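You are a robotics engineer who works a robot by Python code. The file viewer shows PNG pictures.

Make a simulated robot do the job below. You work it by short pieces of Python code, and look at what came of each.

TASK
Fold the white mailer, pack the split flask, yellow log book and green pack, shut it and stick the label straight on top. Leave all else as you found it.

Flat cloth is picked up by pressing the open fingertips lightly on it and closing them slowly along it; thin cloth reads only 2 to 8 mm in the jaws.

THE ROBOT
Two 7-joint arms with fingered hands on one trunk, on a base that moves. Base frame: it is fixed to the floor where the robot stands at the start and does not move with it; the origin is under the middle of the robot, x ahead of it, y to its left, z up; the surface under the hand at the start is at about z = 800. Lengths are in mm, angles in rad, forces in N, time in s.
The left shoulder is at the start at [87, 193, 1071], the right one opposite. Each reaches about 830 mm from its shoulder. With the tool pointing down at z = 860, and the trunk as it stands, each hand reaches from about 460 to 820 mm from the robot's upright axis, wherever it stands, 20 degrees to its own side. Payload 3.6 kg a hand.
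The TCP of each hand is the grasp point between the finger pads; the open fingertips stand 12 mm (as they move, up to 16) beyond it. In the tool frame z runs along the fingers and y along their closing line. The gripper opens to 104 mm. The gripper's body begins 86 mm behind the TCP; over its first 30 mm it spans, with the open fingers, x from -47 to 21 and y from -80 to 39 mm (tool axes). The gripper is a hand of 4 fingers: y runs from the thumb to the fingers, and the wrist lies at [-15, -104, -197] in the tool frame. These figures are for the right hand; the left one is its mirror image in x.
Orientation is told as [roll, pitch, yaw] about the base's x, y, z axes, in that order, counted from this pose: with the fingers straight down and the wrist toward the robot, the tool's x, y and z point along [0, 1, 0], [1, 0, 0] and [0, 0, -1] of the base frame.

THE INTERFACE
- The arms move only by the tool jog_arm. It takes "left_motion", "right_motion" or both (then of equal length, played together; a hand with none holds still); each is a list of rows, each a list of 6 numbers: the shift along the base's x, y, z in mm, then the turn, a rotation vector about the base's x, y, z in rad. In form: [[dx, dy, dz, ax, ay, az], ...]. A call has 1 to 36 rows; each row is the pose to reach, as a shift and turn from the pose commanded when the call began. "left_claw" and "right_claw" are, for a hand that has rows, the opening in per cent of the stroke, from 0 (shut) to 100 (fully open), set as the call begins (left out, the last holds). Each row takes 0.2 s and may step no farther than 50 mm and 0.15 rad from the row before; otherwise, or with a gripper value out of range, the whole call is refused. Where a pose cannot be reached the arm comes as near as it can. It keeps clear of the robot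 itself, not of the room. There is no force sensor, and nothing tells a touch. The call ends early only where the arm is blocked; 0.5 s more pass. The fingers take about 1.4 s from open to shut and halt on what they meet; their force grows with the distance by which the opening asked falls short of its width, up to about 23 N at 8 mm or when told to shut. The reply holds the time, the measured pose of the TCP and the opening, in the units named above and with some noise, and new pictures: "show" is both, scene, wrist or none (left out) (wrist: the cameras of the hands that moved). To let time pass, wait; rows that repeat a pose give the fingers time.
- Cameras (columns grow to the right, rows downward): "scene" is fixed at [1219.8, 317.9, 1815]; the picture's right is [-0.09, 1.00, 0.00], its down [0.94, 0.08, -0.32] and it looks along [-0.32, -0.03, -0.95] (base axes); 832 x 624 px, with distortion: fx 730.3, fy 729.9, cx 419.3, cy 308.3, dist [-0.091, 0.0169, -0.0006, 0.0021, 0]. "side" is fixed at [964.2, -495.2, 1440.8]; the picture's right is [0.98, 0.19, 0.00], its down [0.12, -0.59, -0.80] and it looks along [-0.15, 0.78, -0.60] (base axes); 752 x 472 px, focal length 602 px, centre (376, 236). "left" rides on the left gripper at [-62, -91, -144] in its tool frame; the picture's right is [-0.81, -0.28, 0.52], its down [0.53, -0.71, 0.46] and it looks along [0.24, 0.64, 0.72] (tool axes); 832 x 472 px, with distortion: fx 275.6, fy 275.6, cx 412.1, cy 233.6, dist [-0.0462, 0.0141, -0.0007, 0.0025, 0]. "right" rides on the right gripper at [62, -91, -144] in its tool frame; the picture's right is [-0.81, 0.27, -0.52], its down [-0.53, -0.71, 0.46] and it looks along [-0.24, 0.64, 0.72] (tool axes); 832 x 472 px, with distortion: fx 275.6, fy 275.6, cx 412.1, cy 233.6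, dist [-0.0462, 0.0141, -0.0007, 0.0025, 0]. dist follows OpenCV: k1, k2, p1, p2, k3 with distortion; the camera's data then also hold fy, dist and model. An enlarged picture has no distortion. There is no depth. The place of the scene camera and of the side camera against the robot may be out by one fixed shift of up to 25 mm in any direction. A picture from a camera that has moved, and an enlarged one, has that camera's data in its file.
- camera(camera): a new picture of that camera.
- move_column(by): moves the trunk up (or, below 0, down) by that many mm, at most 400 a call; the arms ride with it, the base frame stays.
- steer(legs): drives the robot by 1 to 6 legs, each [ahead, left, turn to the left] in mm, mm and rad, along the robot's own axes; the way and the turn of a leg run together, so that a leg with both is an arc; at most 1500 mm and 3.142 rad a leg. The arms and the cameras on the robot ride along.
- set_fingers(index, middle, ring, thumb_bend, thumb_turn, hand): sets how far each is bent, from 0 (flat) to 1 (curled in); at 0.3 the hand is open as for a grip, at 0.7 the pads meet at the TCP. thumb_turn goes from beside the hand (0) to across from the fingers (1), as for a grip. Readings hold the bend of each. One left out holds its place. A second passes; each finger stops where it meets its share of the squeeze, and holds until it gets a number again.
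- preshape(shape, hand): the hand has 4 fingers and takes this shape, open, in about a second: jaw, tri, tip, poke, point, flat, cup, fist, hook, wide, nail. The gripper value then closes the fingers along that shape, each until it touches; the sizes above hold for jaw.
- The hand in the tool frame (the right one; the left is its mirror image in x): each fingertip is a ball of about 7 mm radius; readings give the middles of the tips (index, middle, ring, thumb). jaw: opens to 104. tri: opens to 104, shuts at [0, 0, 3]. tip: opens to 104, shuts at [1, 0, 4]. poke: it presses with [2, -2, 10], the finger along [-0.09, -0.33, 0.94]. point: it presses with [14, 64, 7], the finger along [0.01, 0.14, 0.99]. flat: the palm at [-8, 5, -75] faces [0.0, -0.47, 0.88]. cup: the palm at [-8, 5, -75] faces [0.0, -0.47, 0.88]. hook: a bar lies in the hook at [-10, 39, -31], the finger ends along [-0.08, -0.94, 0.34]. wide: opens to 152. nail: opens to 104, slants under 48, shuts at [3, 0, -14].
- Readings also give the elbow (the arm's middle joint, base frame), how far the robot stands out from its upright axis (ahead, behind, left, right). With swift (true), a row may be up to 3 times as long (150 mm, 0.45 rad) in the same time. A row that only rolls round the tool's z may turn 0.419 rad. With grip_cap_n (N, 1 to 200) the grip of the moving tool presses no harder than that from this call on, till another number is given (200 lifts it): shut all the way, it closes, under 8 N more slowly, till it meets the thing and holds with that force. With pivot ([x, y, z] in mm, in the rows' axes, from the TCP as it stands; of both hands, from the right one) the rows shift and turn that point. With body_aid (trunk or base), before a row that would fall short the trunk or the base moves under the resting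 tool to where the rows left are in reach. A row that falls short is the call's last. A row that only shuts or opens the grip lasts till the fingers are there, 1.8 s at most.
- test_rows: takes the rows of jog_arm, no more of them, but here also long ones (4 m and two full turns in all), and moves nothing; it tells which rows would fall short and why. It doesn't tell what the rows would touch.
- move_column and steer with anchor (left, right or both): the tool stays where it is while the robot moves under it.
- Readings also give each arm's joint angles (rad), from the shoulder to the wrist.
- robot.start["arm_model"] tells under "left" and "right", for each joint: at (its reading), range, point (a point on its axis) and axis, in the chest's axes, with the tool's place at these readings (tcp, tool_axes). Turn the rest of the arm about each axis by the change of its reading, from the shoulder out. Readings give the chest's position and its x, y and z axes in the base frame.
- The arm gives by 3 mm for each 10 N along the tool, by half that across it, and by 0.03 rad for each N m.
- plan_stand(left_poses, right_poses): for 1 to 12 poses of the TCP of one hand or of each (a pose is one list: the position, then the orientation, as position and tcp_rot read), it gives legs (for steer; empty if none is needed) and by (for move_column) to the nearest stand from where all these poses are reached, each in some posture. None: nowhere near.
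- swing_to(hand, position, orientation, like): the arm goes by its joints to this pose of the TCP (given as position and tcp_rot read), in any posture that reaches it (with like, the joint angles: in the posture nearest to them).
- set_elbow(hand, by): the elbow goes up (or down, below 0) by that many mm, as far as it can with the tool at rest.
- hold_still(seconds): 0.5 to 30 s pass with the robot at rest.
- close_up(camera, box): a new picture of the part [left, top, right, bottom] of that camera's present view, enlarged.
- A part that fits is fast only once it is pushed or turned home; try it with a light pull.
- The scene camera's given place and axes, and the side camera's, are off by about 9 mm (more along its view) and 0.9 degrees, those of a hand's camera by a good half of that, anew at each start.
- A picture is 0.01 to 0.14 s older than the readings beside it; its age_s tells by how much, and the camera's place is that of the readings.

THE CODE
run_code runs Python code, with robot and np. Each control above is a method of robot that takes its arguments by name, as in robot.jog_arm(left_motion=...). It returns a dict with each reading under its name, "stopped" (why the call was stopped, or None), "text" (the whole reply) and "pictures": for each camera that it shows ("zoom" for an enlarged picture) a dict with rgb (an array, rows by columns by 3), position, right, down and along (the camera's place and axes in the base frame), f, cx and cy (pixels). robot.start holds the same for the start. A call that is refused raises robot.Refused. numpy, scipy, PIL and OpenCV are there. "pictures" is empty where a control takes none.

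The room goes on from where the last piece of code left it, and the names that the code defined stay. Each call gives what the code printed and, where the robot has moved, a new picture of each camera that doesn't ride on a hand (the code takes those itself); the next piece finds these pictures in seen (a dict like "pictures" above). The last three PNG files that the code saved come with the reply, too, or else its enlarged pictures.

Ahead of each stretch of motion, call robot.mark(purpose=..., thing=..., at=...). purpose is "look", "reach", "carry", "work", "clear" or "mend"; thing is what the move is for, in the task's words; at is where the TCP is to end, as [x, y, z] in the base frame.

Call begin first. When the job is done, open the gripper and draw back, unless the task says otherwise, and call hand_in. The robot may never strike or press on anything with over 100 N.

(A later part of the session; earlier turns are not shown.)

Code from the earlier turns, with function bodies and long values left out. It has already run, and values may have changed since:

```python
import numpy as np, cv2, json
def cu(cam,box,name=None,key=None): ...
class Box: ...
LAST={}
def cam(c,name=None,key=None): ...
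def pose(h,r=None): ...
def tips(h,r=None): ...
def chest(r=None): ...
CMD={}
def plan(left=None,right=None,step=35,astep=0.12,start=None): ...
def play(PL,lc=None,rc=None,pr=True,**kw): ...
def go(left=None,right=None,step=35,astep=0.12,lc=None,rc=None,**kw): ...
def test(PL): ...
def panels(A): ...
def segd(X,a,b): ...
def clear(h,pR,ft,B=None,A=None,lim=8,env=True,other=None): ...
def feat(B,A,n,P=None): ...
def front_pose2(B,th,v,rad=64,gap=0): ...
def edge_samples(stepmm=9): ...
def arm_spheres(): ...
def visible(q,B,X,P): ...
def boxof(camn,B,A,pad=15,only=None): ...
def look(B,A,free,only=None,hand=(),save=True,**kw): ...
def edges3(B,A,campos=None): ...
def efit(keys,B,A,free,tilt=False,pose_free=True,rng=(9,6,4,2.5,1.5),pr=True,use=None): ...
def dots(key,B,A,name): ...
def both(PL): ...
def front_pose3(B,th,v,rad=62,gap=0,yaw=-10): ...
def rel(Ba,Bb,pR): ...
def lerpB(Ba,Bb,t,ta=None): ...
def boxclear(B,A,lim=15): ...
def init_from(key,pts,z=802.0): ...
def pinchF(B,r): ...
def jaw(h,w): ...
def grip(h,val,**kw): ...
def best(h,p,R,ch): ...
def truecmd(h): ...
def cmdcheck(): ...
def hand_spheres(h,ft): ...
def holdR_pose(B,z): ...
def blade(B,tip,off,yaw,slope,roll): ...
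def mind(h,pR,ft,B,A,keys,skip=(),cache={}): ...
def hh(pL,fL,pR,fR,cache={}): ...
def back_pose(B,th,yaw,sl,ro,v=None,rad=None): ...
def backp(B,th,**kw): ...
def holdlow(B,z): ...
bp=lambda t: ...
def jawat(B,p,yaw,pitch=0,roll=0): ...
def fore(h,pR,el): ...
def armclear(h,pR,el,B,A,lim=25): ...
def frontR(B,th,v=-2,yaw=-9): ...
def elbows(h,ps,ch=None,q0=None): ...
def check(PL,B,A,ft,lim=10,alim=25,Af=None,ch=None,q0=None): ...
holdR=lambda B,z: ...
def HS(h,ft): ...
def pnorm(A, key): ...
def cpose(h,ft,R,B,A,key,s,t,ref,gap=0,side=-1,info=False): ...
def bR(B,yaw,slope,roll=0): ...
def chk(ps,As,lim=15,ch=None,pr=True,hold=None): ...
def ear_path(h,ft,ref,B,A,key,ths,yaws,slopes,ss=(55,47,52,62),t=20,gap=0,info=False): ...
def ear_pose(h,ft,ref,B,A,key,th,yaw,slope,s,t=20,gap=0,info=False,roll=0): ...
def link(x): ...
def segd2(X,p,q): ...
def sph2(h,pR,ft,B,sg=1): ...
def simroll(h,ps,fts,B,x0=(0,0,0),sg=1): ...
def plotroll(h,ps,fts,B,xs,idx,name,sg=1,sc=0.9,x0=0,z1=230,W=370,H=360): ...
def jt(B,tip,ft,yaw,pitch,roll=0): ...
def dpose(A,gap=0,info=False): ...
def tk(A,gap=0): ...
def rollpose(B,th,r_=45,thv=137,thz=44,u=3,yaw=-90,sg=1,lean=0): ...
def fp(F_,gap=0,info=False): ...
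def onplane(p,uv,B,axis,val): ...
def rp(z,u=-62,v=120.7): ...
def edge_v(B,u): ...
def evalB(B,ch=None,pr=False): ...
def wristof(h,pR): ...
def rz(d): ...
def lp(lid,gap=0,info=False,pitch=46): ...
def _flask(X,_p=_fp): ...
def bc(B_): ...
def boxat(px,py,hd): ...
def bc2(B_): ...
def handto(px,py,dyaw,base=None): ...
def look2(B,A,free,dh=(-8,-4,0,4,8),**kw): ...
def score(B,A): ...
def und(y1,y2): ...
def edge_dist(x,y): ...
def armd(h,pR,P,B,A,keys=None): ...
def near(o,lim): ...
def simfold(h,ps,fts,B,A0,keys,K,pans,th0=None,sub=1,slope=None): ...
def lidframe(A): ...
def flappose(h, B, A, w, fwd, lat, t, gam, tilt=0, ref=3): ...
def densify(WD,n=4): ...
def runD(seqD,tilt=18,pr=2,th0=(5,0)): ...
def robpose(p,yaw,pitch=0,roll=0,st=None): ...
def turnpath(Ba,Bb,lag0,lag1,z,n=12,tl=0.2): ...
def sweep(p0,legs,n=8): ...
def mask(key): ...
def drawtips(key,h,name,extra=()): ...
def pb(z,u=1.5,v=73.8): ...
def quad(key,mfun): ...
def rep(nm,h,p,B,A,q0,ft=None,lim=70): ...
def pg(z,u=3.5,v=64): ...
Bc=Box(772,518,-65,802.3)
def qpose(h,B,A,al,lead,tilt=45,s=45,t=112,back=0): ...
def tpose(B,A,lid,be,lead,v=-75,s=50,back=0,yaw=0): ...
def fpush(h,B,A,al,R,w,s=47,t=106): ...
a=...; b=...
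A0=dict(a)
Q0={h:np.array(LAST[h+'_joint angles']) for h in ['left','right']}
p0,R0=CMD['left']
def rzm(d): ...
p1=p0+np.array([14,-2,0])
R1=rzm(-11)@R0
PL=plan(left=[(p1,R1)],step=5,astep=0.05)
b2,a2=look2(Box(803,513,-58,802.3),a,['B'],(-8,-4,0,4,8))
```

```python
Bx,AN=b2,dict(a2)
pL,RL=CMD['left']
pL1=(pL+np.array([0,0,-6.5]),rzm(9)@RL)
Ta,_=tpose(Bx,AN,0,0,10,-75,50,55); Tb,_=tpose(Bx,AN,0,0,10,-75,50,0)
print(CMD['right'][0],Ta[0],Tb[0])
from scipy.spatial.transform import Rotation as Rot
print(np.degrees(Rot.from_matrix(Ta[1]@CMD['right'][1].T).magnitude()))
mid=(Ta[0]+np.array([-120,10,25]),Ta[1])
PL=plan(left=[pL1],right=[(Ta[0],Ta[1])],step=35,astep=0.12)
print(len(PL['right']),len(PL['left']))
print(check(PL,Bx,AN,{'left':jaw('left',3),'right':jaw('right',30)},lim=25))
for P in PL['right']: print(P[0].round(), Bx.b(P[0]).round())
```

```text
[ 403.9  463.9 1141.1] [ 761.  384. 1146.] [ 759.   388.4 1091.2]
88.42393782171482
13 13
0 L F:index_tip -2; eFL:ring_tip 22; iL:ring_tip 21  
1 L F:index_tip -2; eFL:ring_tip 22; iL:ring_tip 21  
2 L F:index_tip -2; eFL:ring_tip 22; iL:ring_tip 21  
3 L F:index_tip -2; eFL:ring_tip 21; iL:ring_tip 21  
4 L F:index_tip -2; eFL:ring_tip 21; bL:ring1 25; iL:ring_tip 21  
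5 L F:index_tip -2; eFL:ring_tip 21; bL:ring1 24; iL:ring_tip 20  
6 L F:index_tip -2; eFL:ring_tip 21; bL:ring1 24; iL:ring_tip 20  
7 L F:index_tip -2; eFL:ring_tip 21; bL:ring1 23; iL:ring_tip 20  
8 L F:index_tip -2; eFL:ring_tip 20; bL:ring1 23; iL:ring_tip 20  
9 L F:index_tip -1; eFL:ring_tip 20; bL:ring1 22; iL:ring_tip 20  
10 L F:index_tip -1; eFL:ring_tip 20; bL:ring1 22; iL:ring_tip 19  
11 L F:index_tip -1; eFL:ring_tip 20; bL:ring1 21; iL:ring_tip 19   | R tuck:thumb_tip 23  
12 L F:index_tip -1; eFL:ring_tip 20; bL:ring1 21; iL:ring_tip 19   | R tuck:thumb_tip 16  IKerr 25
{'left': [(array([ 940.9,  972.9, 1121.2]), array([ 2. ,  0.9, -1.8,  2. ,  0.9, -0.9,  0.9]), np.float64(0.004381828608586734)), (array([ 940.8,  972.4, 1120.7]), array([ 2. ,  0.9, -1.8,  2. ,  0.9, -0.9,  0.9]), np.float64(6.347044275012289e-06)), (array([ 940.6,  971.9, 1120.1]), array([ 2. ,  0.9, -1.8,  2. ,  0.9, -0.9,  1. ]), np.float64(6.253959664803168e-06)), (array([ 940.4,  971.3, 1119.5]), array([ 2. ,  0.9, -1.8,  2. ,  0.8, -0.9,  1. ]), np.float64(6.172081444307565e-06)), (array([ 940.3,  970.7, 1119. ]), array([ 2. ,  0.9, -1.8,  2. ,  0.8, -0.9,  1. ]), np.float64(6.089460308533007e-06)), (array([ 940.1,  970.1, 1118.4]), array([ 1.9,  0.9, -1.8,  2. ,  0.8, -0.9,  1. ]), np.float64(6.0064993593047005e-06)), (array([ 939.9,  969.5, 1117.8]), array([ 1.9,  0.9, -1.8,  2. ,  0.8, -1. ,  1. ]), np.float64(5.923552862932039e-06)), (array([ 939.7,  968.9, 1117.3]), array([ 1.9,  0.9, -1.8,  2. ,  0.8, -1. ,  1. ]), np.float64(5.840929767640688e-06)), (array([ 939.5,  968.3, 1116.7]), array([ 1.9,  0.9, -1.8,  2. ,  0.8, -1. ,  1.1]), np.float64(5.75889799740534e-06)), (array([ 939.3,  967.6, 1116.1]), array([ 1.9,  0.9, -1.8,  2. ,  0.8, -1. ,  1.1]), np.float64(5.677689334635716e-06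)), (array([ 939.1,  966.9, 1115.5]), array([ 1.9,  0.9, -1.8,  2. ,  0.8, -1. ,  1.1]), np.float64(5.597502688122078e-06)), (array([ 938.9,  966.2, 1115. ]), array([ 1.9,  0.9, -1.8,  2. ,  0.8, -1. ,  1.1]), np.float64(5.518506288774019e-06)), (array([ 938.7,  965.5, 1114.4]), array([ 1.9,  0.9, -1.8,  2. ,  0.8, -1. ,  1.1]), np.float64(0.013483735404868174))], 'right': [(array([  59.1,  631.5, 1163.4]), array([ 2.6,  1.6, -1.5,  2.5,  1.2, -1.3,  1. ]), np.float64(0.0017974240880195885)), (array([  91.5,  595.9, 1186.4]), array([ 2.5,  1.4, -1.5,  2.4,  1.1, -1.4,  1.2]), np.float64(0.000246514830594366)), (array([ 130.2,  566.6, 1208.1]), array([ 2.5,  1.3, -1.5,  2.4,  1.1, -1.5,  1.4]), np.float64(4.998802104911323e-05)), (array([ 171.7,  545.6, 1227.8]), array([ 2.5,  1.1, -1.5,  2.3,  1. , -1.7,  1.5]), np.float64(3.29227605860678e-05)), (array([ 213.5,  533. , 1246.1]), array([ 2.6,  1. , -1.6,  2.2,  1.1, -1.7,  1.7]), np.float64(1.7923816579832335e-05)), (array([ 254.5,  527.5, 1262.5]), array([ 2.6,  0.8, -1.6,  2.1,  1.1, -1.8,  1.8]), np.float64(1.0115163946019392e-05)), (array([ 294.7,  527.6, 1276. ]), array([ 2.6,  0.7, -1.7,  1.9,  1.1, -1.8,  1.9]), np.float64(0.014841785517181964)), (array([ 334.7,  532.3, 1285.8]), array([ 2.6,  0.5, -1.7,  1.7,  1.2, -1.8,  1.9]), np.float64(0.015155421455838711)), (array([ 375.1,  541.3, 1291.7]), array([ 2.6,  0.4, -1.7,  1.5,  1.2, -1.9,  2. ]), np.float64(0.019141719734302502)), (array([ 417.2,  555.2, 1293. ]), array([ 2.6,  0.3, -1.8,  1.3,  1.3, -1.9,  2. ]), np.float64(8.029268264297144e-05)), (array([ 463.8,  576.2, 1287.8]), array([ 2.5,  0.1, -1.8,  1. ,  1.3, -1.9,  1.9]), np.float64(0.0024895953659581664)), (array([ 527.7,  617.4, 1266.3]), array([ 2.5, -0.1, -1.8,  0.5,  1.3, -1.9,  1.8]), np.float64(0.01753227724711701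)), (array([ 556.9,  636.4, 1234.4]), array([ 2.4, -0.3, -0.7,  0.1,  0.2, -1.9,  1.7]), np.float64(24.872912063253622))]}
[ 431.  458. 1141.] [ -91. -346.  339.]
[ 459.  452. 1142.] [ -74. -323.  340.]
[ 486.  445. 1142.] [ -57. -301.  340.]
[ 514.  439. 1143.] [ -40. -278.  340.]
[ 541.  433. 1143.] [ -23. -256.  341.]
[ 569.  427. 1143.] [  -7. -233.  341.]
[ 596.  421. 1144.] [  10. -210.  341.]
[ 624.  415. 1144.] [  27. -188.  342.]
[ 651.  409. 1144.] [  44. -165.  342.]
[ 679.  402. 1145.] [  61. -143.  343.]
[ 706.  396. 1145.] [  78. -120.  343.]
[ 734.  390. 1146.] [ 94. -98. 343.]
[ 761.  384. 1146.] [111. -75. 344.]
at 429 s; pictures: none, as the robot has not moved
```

```python
import types,builtins
R0=np.array([[0,1,0],[1,0,0],[0,0,-1.]]).T
used={}
def names(c):
    s=set(c.co_names)
    for k in c.co_consts:
        if isinstance(k,types.CodeType): s|=names(k)
    return s
G=globals()
for n,f in list(G.items()):
    if isinstance(f,types.FunctionType) and f.__globals__ is G:
        for k in names(f.__code__):
            if k in G and not isinstance(G[k],(types.FunctionType,types.ModuleType,type)):
                used.setdefault(k,[]).append(n)
print({k:v[:4] for k,v in used.items()})
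print(cmdcheck())
print(pose('left'),CMD['left'])
```

```text
{'Z': ['cu', 'tc', 'oz', 'plane'], 'robot': ['cu', 'cam', 'play', 'test'], 'T': ['corr', 'R2rpy', 'ik', 'tips'], 'CORR': ['corr'], 'R0': ['RM', 'rpy2R', 'R2rpy'], '_A': ['fk', 'ik', 'margin'], 'r_': ['ik', 'rows_of', '_hs', 'efit'], 'hd': ['poses', 'at', 'fit', 'efit'], 'w': ['poses', 'draw', 'at', 'feat'], 'F': ['poses'], 'LAST': ['upd', 'pose', 'tips', 'chest'], 'TR': ['rect'], 'BL': ['rect'], 'TL': ['rect'], 'CMD': ['sync', 'plan', 'rows_of', 'play'], 'roll': ['poly_dist'], 'R': ['boxd', 'clear', 'touch', 'fit'], 'o': ['boxd', 'clear', 'touch', 'fit'], 'ENV': ['clear', 'boxclear', 'armclear', 'f'], 'MCP': ['_hs'], 'LEN': ['_hs'], 'FT': ['front_pose', 'front_pose2', 'front_pose3'], 'FR': ['holdR', 'holdR_pose', 'holdlow', 'frontR'], 'FEAT': ['feat'], 'x': ['fit', 'efit', 'simroll', 'simfold'], 'EK': ['edges3', 'visible', 'efit', 'boxof'], 'ES': ['edges3'], 'EC': ['edges3'], 'ED': ['edges3'], 'b': ['edges3', 'visible', 'back_pose', 'frontR'], 'EW': ['efit'], 'P0': ['boxof'], 'd': ['pinchF'], 'FL': ['back_pose', 'chk', 'dpose'], 'RF': ['blade'], 'SCH': ['backp'], 'Bx': ['bp', 'chk', 'pb', 'dpose'], '_HC': ['HS'], 'holdP': ['chk'], 'AN': ['chk', 'fp', 'lp', 'bc'], 'Rb': ['dpose'], 'JR70': ['tk'], 'Rt': ['tk'], 'JR30': ['fp', 'rp', 'lp'], 'Rf': ['fp'], 'JRr': ['evalB'], 'FRb': ['evalB'], 'A4': ['evalB'], 'pb_': ['boxat', 'turnpath'], 'X0': ['bc2'], 'J': ['und'], 'FLc': ['runD'], 'chC': ['rep']}
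left true-mine [-1.1 -0.4 -1.7]
right true-mine [-1.5  0.1 -1.1]
None
(array([812.8, 619.7, 852.3]), array([[ 1. ,  0.1, -0. ],
       [ 0.1, -1. ,  0. ],
       [ 0. , -0. , -1. ]])) (array([812.4, 620.2, 853.3]), array([[ 1. ,  0.1, -0. ],
       [ 0.1, -1. ,  0. ],
       [ 0. , -0. , -1. ]]))
at 429 s; pictures: scene, side
```

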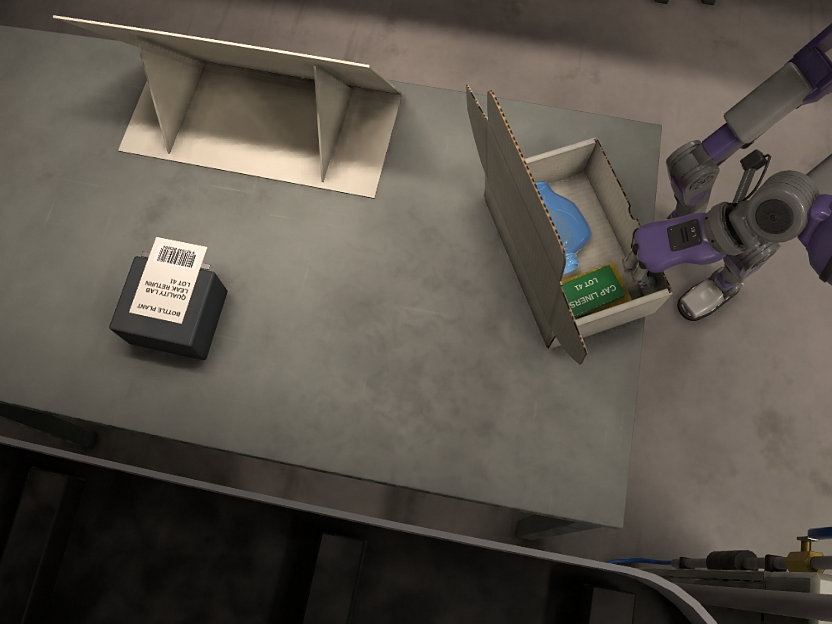

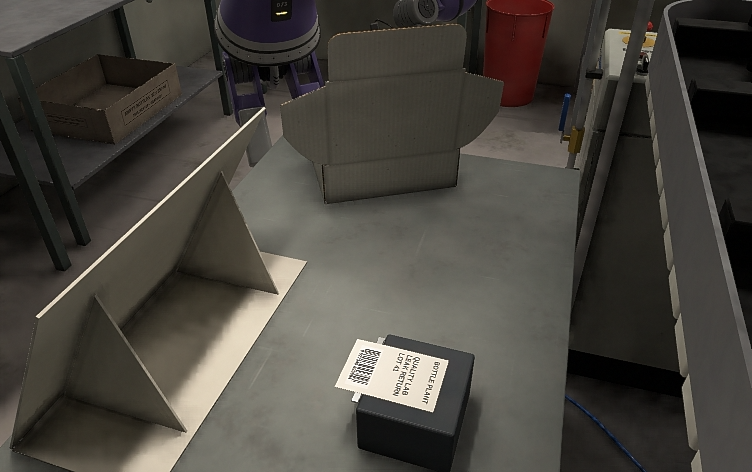

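```python
pL,RL=CMD['left']
pL1=(pL+np.array([0,0,-6.5]),rzm(9)@RL)
Ta,_=tpose(Bx,AN,0,0,10,-75,50,55); Tb,_=tpose(Bx,AN,0,0,10,-75,50,0)
print(np.degrees(Rot.from_matrix(Ta[1]@CMD['right'][1].T).magnitude()))
PL=plan(left=[pL1],right=[(Ta[0],Ta[1])],step=35,astep=0.12)
_=check(PL,Bx,AN,{'left':jaw('left',3),'right':jaw('right',30)},lim=15)
q=np.array(LAST['right_joint angles'])
for lid,be,lead,back,w_ in [(0,0,10,55,30),(0,0,10,0,30),(0,25,22,0,3),(-4,55,8,0,3),(-8,85,-10,0,3),(-10,106,-22,0,3),(-3,64,0,0,3),(-3,64,0,60,30)]:
    p_,A_=tpose(Bx,AN,lid,be,lead,-75,50,back)
    q=rep('T %d'%be,'right',p_,Bx,A_,q,jaw('right',w_))
    print('    ',Bx.b(p_[0]).round(), 'hh',hh(pL1,jaw('left',3),p_,jaw('right',w_)))
```

```text
24.88751986591349
0 L F:index_tip -2  
1 L F:index_tip -2  
2 L F:index_tip -2  
3 L F:index_tip -2  
4 L F:index_tip -2  
5 L F:index_tip -2  
6 L F:index_tip -2  
7 L F:index_tip -1  
8 L F:index_tip -1  
9 L F:index_tip -1  
10 L F:index_tip -1  
T 0 d 537 err 0 [ 2.5  0.3 -1.6  1.1  1.3 -1.4  1. ] [ 422.  545. 1267.] {} 
     [111. -75. 344.] hh 259.8709357111684
T 0 d 517 err 0 [ 2.4  0.3 -1.7  1.3  1.2 -1.3  1.2] [ 411.  533. 1246.] {} 
     [106. -75. 289.] hh 216.0975924816948
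T 25 d 405 err 0 [ 2.4  0.4 -1.9  1.9  0.4 -1.5  1.8] [ 378.  518. 1226.] {} tuck:thumb_tip -1
     [ 85. -75. 286.] hh 96.4531015011683
T 55 d 392 err 0 [ 2.3  0.4 -2.   1.9  0.1 -1.6  1.9] [ 387.  515. 1202.] {} tuck:thumb_tip 0
     [ 77. -75. 272.] hh 65.61023029636334
T 85 d 399 err 0 [ 2.2  0.4 -2.   1.9 -0.2 -1.7  2. ] [ 397.  514. 1172.] {} tuck:middle_tip -1
     [ 76. -75. 251.] hh 44.32598545146588
T 106 d 416 err 0 [ 2.1  0.4 -2.1  1.8 -0.3 -1.8  2. ] [ 404.  516. 1142.] {} tuck:middle_tip -2 (thumb2 1)
     [ 79. -75. 233.] hh 41.8012498309329
T 64 d 386 err 0 [ 2.3  0.4 -2.   1.9  0.  -1.7  2. ] [ 391.  516. 1199.] {} tuck:middle_tip 0
     [ 69. -75. 266.] hh 58.37464909660312
T 64 d 343 err 0 [ 2.4  0.4 -2.   2.1  0.1 -1.8  1.9] [ 389.  520. 1225.] {} 
     [ 19. -75. 300.] hh 57.23098519134854
at 429 s; pictures: none, as the robot has not moved
```

```python
PL=plan(left=[pL1],right=[(Ta[0],Ta[1])],step=42,astep=0.12)
robot.mark(purpose='reach',thing='white mailer (tuck flap)',at=[float(x) for x in Ta[0]])
play(PL)
b2,a2=look(Bx,AN,['B','lid','tuck'],hand=('right',))
print(LAST['left_fingertips'],LAST['right_fingertips'])
cam('right','r1.png','r1')
```

```text
t 432.3 rows 9
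  left [811.7 619.8 851.8] err [-0.7 -0.4  5. ] [-0.2 -0.2 -0. ] w 0.1 bend [0.7, 0.71, 0.72, 0.69, 1.0] q [1.93, 0.86, -1.75, 2.04, 0.77, -1.01, 1.13] el [938.6, 967.6, 1117.2]
  right [ 760.8  384.9 1147.9] err [-0.2  0.9  1.9] [0.3 0.1 0.2] w 29.2 bend [0.59, 0.59, 0.59, 0.59, 1.0] q [2.42, 0.28, -1.55, 1.14, 1.2, -1.43, 1.02] el [425.3, 538.6, 1259.0]
box [783.1 516.7 802.3] -66.47 tilt [0. 0.] {'F': 87.0, 'eFL': 90, 'B': 85.2, 'eBL': 90, 'eBR': 90, 'eFR': 90, 'lid': -0.1, 'dL': 1.6, 'dR': 0.7, 'tuck': -0.5, 'oL': 87.2, 'iL': 180, 'bL': 76, 'oR': 89.8, 'iR': 179.8, 'bR': 80} cost 86 n 795
[[-7.1, 5.1, 3.8], [10.7, 4.1, 3.9], [27.1, 0.9, -1.1], [0.9, -8.3, 2.0]] [[6.4, 21.7, 3.7], [-10.3, 21.9, 3.2], [-28.0, 22.0, -0.1], [-0.1, -21.9, 3.0]]
at 432 s; pictures: scene, side, b.png, c.png, r1.png
```

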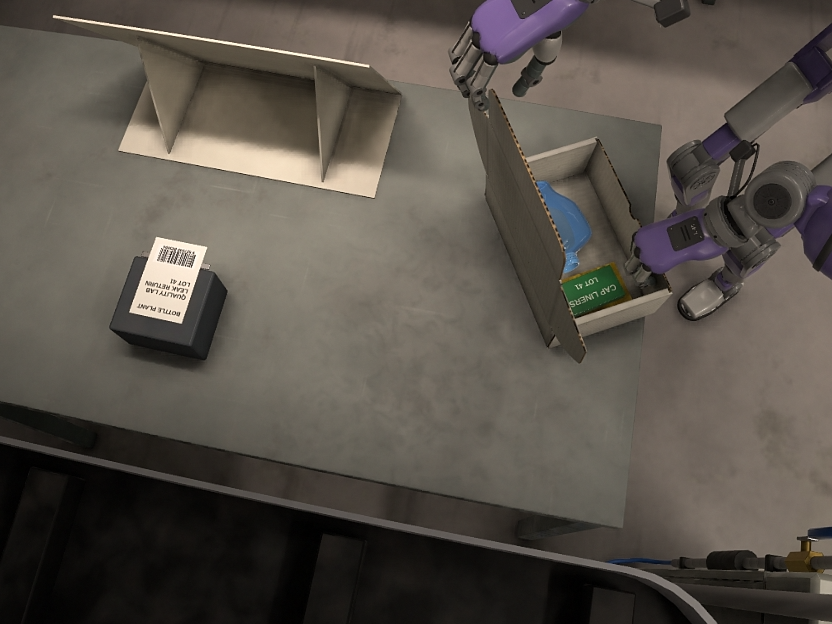

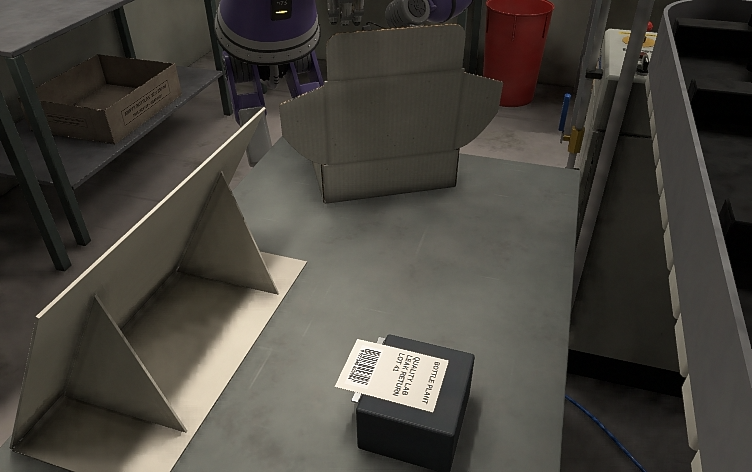

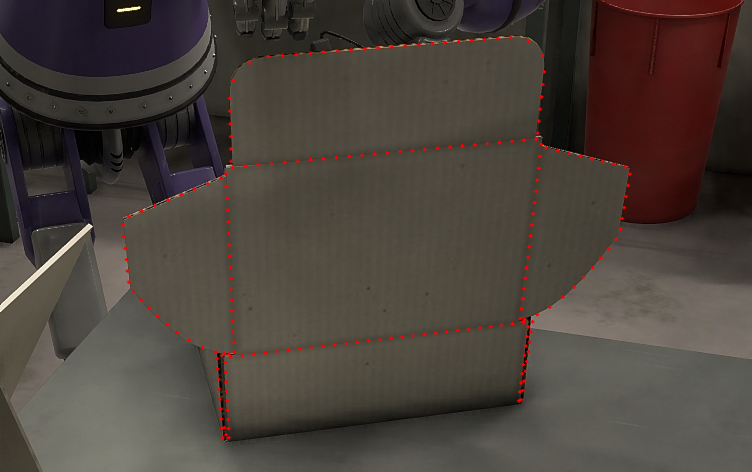

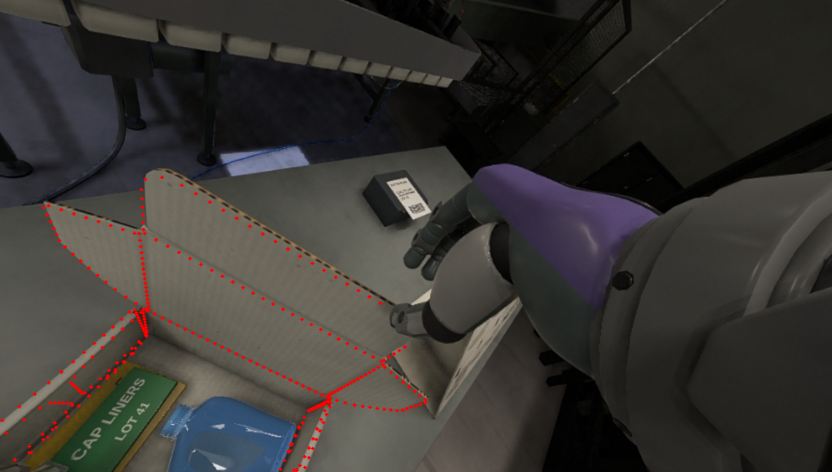

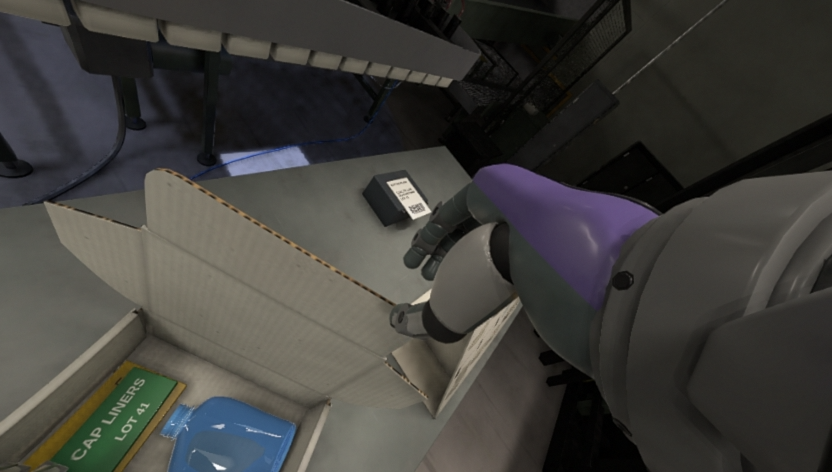

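```python
Bx,AN=b2,dict(a2)
Tb,_=tpose(Bx,AN,AN['lid'],0,10,-75,50,0)
robot.mark(purpose='reach',thing='white mailer (tuck flap)',at=[float(x) for x in Tb[0]])
go(right=[Tb],step=20)
grip('right',0)
print(LAST['right_fingertips'],LAST['right_gripper_width'])
b2,a2=look(Bx,AN,['B','lid','tuck'],hand=('right',))
```

```text
t 433.3 rows 3
  right [ 755.8  388.7 1092.5] err [-0.8 -1.   1.3] [0.3 0.1 0.1] w 29.2 bend [0.59, 0.59, 0.59, 0.59, 1.0] q [2.35, 0.34, -1.61, 1.29, 1.14, -1.38, 1.16] el [409.7, 531.0, 1236.8]
t 435.4 rows 1
  right [ 756.3  389.2 1092.7] err [-0.3 -0.5  1.5] [0.2 0.  0.4] w 0.0 bend [0.71, 0.71, 0.71, 0.68, 1.0] q [2.35, 0.34, -1.61, 1.29, 1.14, -1.38, 1.15] el [411.2, 529.0, 1235.7]
[[1.9, 3.9, 2.4], [-12.1, 4.3, 4.2], [-28.8, 4.0, 0.3], [0.0, -7.9, 1.7]] 0.0
box [782.6 515.9 802.3] -66.79 tilt [0. 0.] {'F': 87.0, 'eFL': 90, 'B': 85.5, 'eBL': 90, 'eBR': 90, 'eFR': 90, 'lid': 0.5, 'dL': 1.6, 'dR': 0.7, 'tuck': -0.8, 'oL': 87.2, 'iL': 180, 'bL': 76, 'oR': 89.8, 'iR': 179.8, 'bR': 80} cost 81 n 777
at 435 s; pictures: scene, side, a.png, b.png, c.png
```

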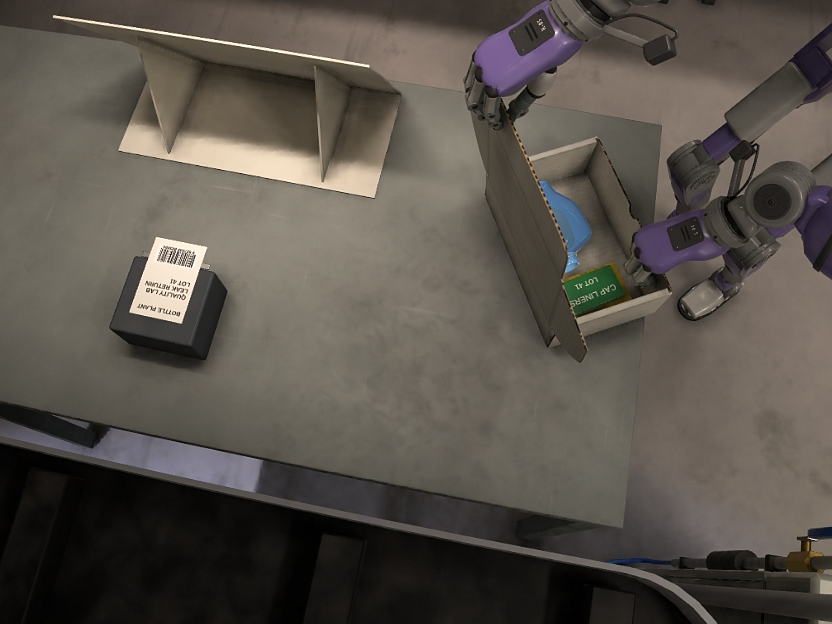

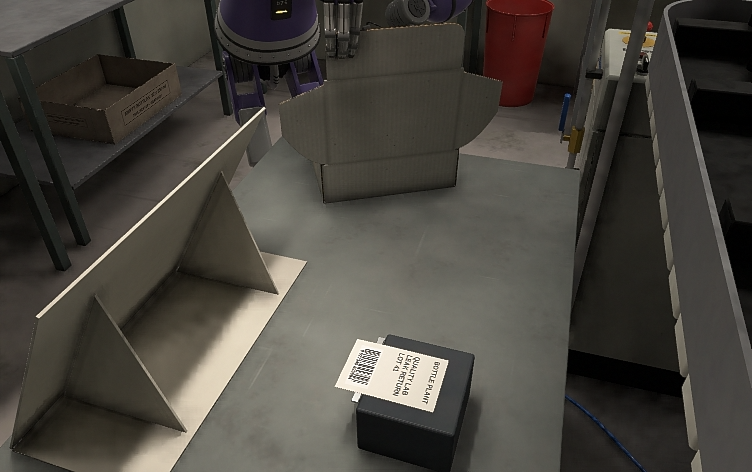

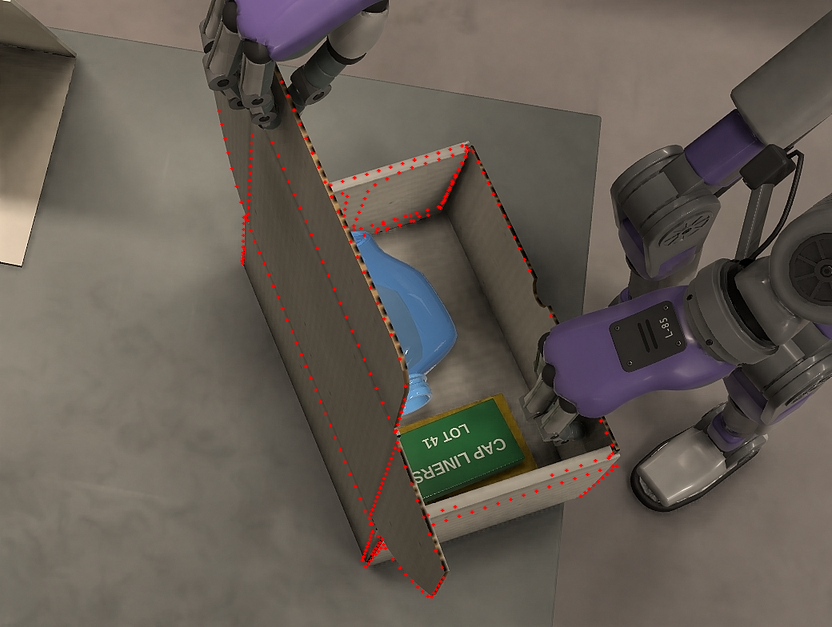

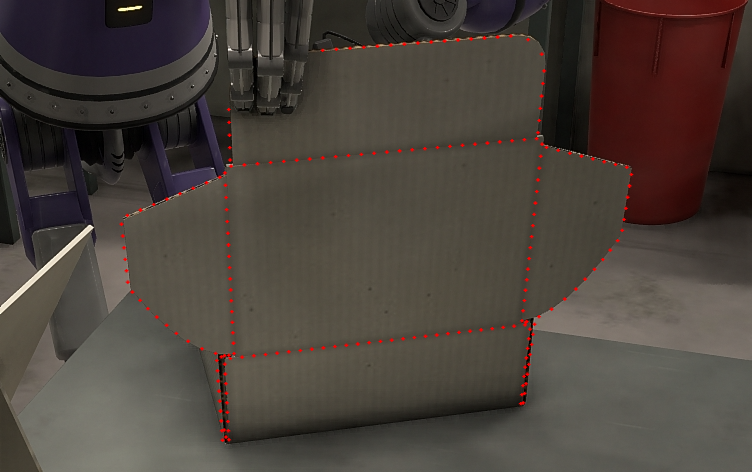

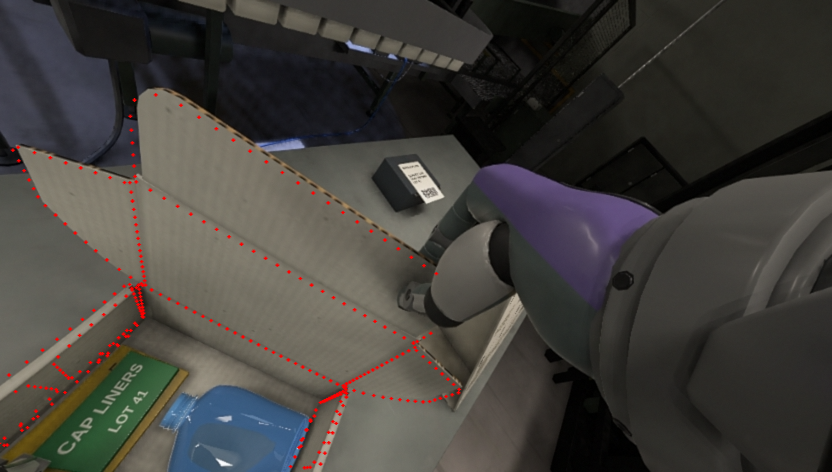

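```python
Bx,AN=b2,dict(a2)
def tpath(keys,n):
    keys=np.array(keys,float); out=[]
    ts=np.linspace(0,len(keys)-1,n+1)[1:]
    for t_ in ts:
        k=[np.interp(t_,np.arange(len(keys)),keys[:,j]) for j in range(3)]
        out.append(tpose(Bx,AN,k[0],k[1],k[2],-75,50,0)[0])
    return out
ps=tpath([(0.5,0,10),(0,25,22),(-4,55,8)],10)
PL={'right':ps}
print([round(np.degrees(Rot.from_matrix(ps[i+1][1]@ps[i][1].T).magnitude()),1) for i in range(len(ps)-1)])
robot.mark(purpose='work',thing='white mailer (tuck flap)',at=[float(x) for x in ps[-1][0]])
play(PL)
print(LAST['right_fingertips'],LAST['right_gripper_width'])
A_=dict(AN); A_['lid']=-4; A_['tuck']=55
b2,a2=look(Bx,A_,['B','lid','tuck'],hand=('right',))
```

```text
[np.float64(7.3), np.float64(7.3), np.float64(7.3), np.float64(7.3), np.float64(2.4), np.float64(2.4), np.float64(2.4), np.float64(2.4), np.float64(2.4)]
t 437.9 rows 10
  right [ 741.8  419.7 1080.9] err [-1.3  2.1  6.2] [-0.1 -0.2  0.3] w 0.0 bend [0.7, 0.7, 0.7, 0.69, 1.0] q [2.26, 0.44, -1.93, 1.94, 0.05, -1.65, 1.9] el [383.8, 515.0, 1201.1]
[[2.6, 5.0, 3.9], [-12.7, 5.7, 4.5], [-29.3, 5.8, 1.1], [-1.3, -7.2, 2.4]] 0.0
box [780.2 518.6 802.3] -67.02 tilt [0. 0.] {'F': 87.0, 'eFL': 90, 'B': 83.3, 'eBL': 90, 'eBR': 90, 'eFR': 90, 'lid': 1.6, 'dL': 1.6, 'dR': 0.7, 'tuck': 40.7, 'oL': 87.2, 'iL': 180, 'bL': 76, 'oR': 89.8, 'iR': 179.8, 'bR': 80} cost 52 n 552
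at 438 s; pictures: scene, side, a.png, b.png, c.png
```

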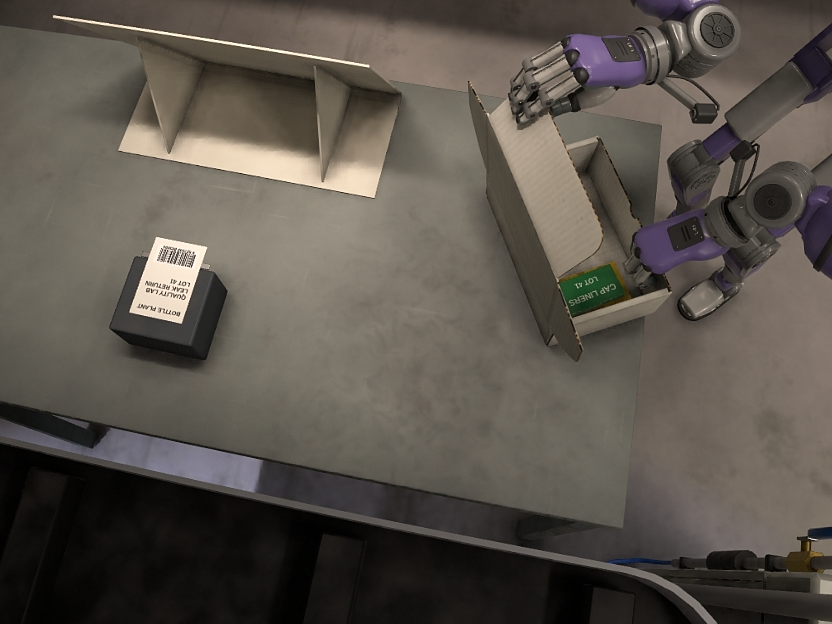

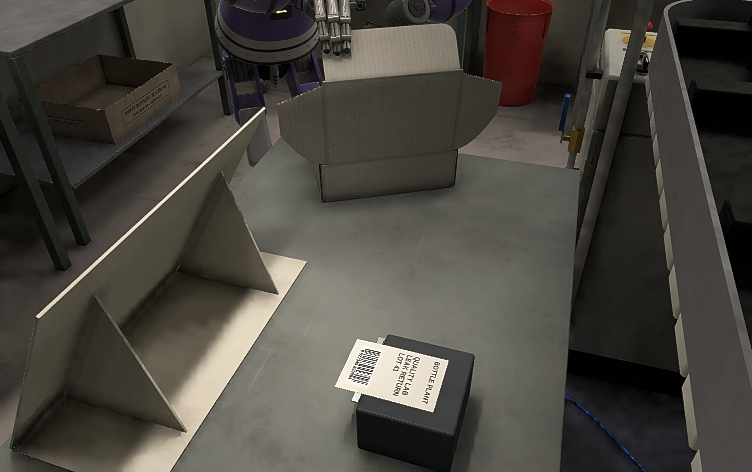

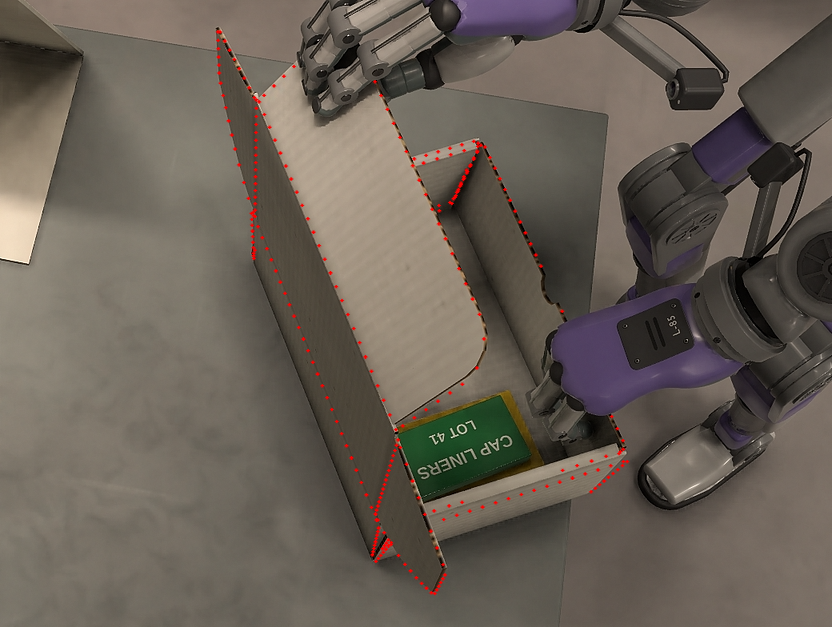

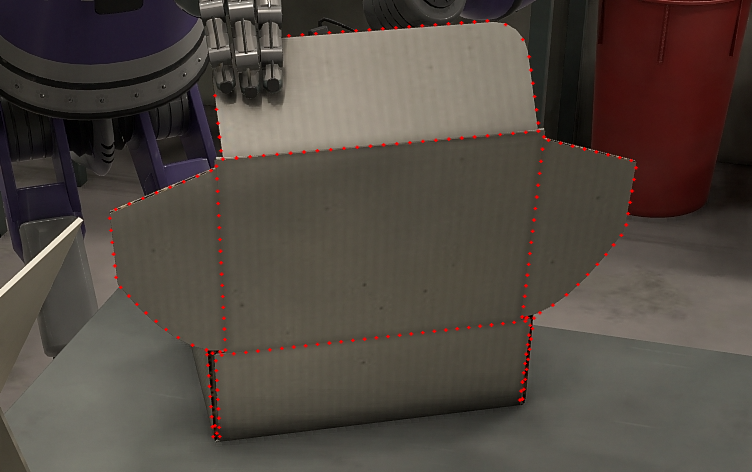

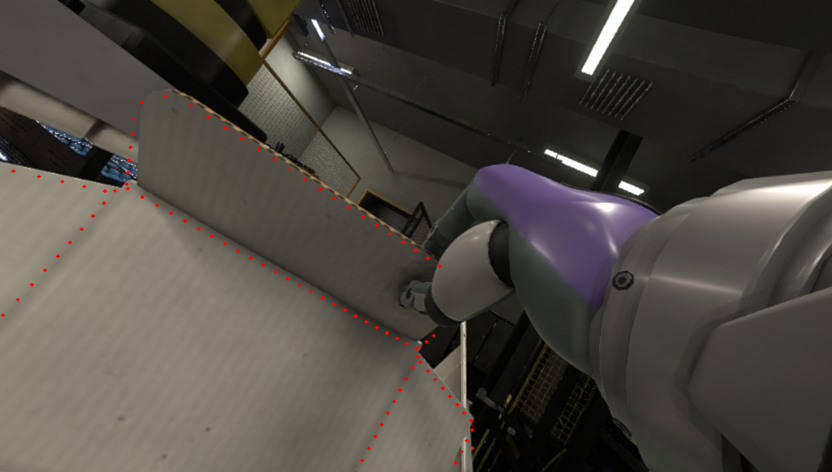

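```python
P_=panels(a2)
print(type(P_), list(P_.keys()) if isinstance(P_,dict) else '')
print(P_['tuck'])
print(lidframe(a2))
print([b2.b(t).round(1) for t in tips('right')], b2.b(pose('right')[0]), b2.b(CMD['right'][0]))
print(LAST['left_position'],CMD['left'][0],[b2.b(t).round(1) for t in tips('left')])
print(clear('right',pose('right'),np.array(LAST['right_fingertips']),b2,a2,lim=12))
```

```text
<class 'dict'> ['base', 'F', 'eFL', 'eFR', 'B', 'eBL', 'eBR', 'lid', 'tuck', 'dL', 'dR', 'oL', 'bL', 'iL', 'oR', 'bR', 'iR']
(array([104.5,   0. , 238.8]), array([-0.6,  0. ,  0.8]), array([0., 1., 0.]), [(0, -111), (55, -110), (70, -104), (77, -88), (77, 88), (70, 104), (55, 110), (0, 111)])
(array([90.6,  0. , 80.4]), array([0.1, 0. , 1. ]), array([-1. ,  0. ,  0.1]))
[array([ 82.1, -71.4, 280.4]), array([ 83.1, -86.7, 280.6]), array([  80.6, -103.3,  282.6]), array([ 73.9, -75.3, 271.3])] [ 76.1 -74.  278.6] [ 78.5 -73.6 272.4]
[811.7, 620.1, 851.4] [812.4 620.2 846.8] [array([-77. ,  60.9,  45.2]), array([-75.9,  78.4,  45.5]), array([-76.8,  95.1,  51.6]), array([-89.7,  68.9,  47.2])]
tuck:thumb_tip -3
at 438 s; pictures: none, as the robot has not moved
```

```python
ps=tpath([(-4,55,8),(-8,85,-10),(-10,106,-22)],8)
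robot.mark(purpose='work',thing='white mailer (tuck flap)',at=[float(x) for x in ps[-1][0]])
play({'right':ps})
print(LAST['right_fingertips'],LAST['right_gripper_width'])
A_=dict(a2); A_['lid']=-7; A_['tuck']=97
b2,a2=look(b2,A_,['B','lid','tuck'],hand=('right',))
print(panels(a2)['tuck'][:2]); print([b2.b(t).round(1) for t in tips('right')], b2.b(pose('right')[0]), b2.b(CMD['right'][0]))
```

```text
t 440.0 rows 8
  right [ 742.6  415.6 1041.5] err [-1.6  0.4  5.8] [-1.2 -0.9  0.3] w 0.0 bend [0.71, 0.71, 0.71, 0.69, 1.0] q [2.12, 0.35, -2.11, 1.82, -0.33, -1.8, 2.05] el [409.3, 519.2, 1150.3]
[[2.9, 4.3, 2.5], [-8.7, 5.2, 4.1], [-28.0, 4.0, -0.4], [-1.0, -7.8, 2.2]] 0.0
box [781.3 517.3 802.3] -67.25 tilt [0. 0.] {'F': 87.0, 'eFL': 90, 'B': 87.7, 'eBL': 90, 'eBR': 90, 'eFR': 90, 'lid': -12.9, 'dL': 1.6, 'dR': 0.7, 'tuck': 102.8, 'oL': 87.2, 'iL': 180, 'bL': 76, 'oR': 89.8, 'iR': 179.8, 'bR': 80} cost 76 n 568
(array([126.1,   0. , 234.4]), array([-1.,  0.,  0.]))
[array([ 82.6, -72.1, 242.5]), array([ 84.5, -83.7, 242.7]), array([  80.1, -103.1,  242.9]), array([ 78.4, -76. , 231.1])] [ 78.8 -75.1 239.2] [ 79.8 -73.8 233.4]
at 440 s; pictures: scene, side, a.png, b.png, c.png
```

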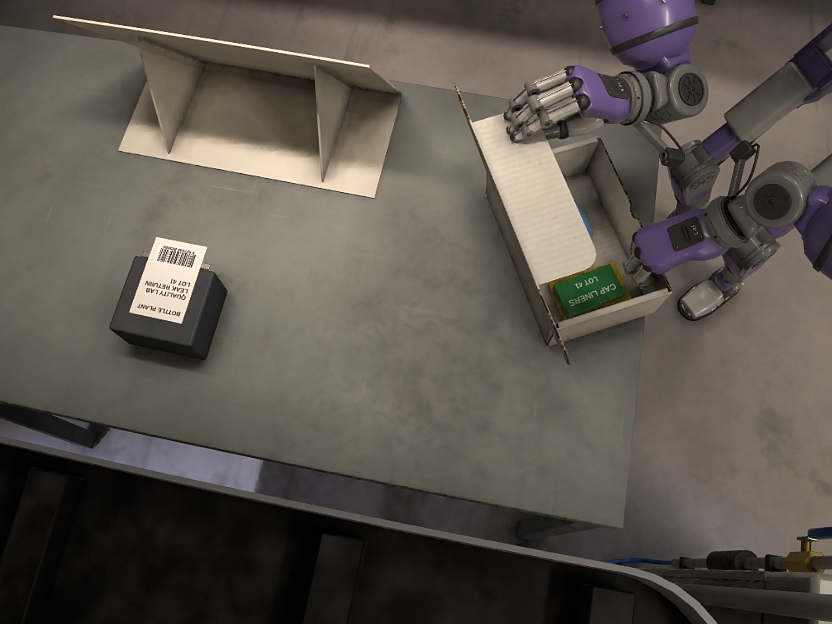

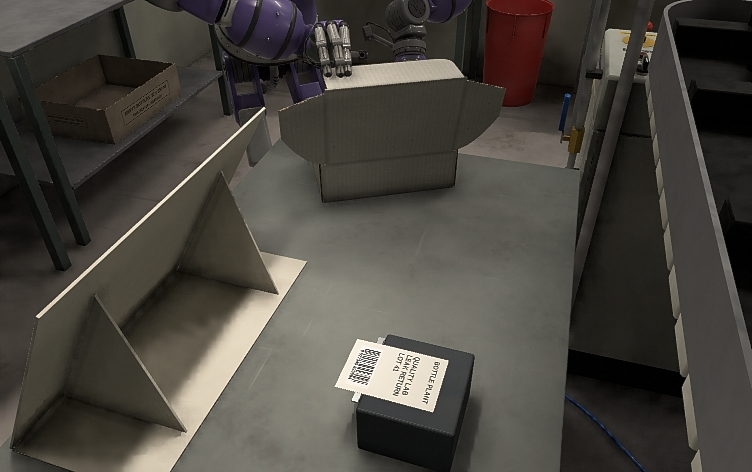

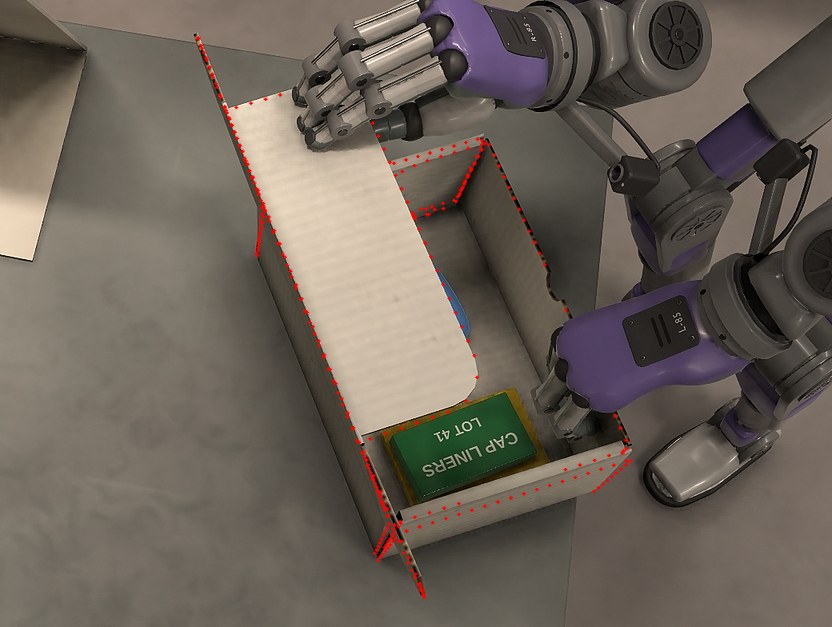

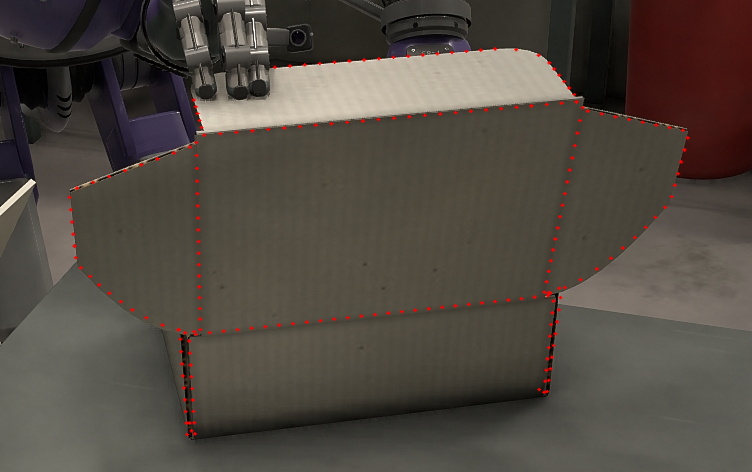

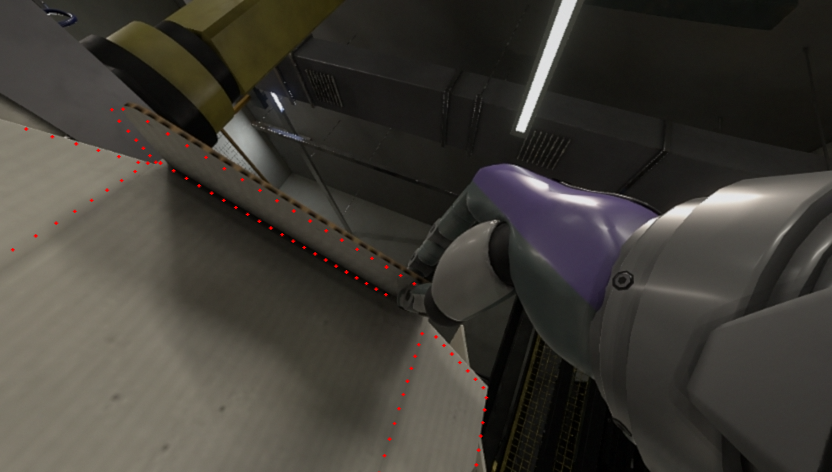

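```python
ps=tpath([(-10,106,-22),(-3,63,0)],4)
robot.mark(purpose='work',thing='white mailer (tuck flap)',at=[float(x) for x in ps[-1][0]])
play({'right':ps})
print(LAST['right_fingertips'])
Tw,_=tpose(Bx,AN,-3,63,0,-75,50,52)
robot.mark(purpose='clear',thing='white mailer (tuck flap)',at=[float(x) for x in Tw[0]])
cur=ps[-1]
PL={'right':[cur,cur]+[(cur[0]+(Tw[0]-cur[0])*k,cur[1]) for k in (0.15,0.55,1.0)]}
play(PL,rc=29)
A_=dict(a2); A_['lid']=-2; A_['tuck']=60; A_['B']=86
b2,a2=look(b2,A_,['B','lid','tuck'],hand=('right',))
```

```text
t 441.2 rows 4
  right [ 738.1  424.4 1069.3] err [-2.  -0.3  0.3] [0.3 0.2 0.3] w 0.0 bend [0.71, 0.71, 0.71, 0.69, 1.0] q [2.23, 0.44, -1.94, 1.96, 0.01, -1.68, 1.9] el [383.6, 513.7, 1191.2]
[[2.9, 2.5, 3.2], [-9.0, 3.8, 3.2], [-28.0, 4.0, -0.4], [-1.0, -7.8, 2.2]]
t 443.7 rows 5
  right [ 720.1  464.6 1097.8] err [-3.1  0.6 -0.7] [ 0.3 -0.   0.2] w 31.9 bend [0.58, 0.58, 0.59, 0.57, 1.0] q [2.28, 0.44, -1.89, 2.12, 0.07, -1.82, 1.86] el [385.0, 518.7, 1205.1]
box [780.1 518.7 802.3] -67.02 tilt [0. 0.] {'F': 87.0, 'eFL': 90, 'B': 83.2, 'eBL': 90, 'eBR': 90, 'eFR': 90, 'lid': 2.1, 'dL': 1.6, 'dR': 0.7, 'tuck': 46.3, 'oL': 87.2, 'iL': 180, 'bL': 76, 'oR': 89.8, 'iR': 179.8, 'bR': 80} cost 62 n 589
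at 444 s; pictures: scene, side, a.png, b.png, c.png
```

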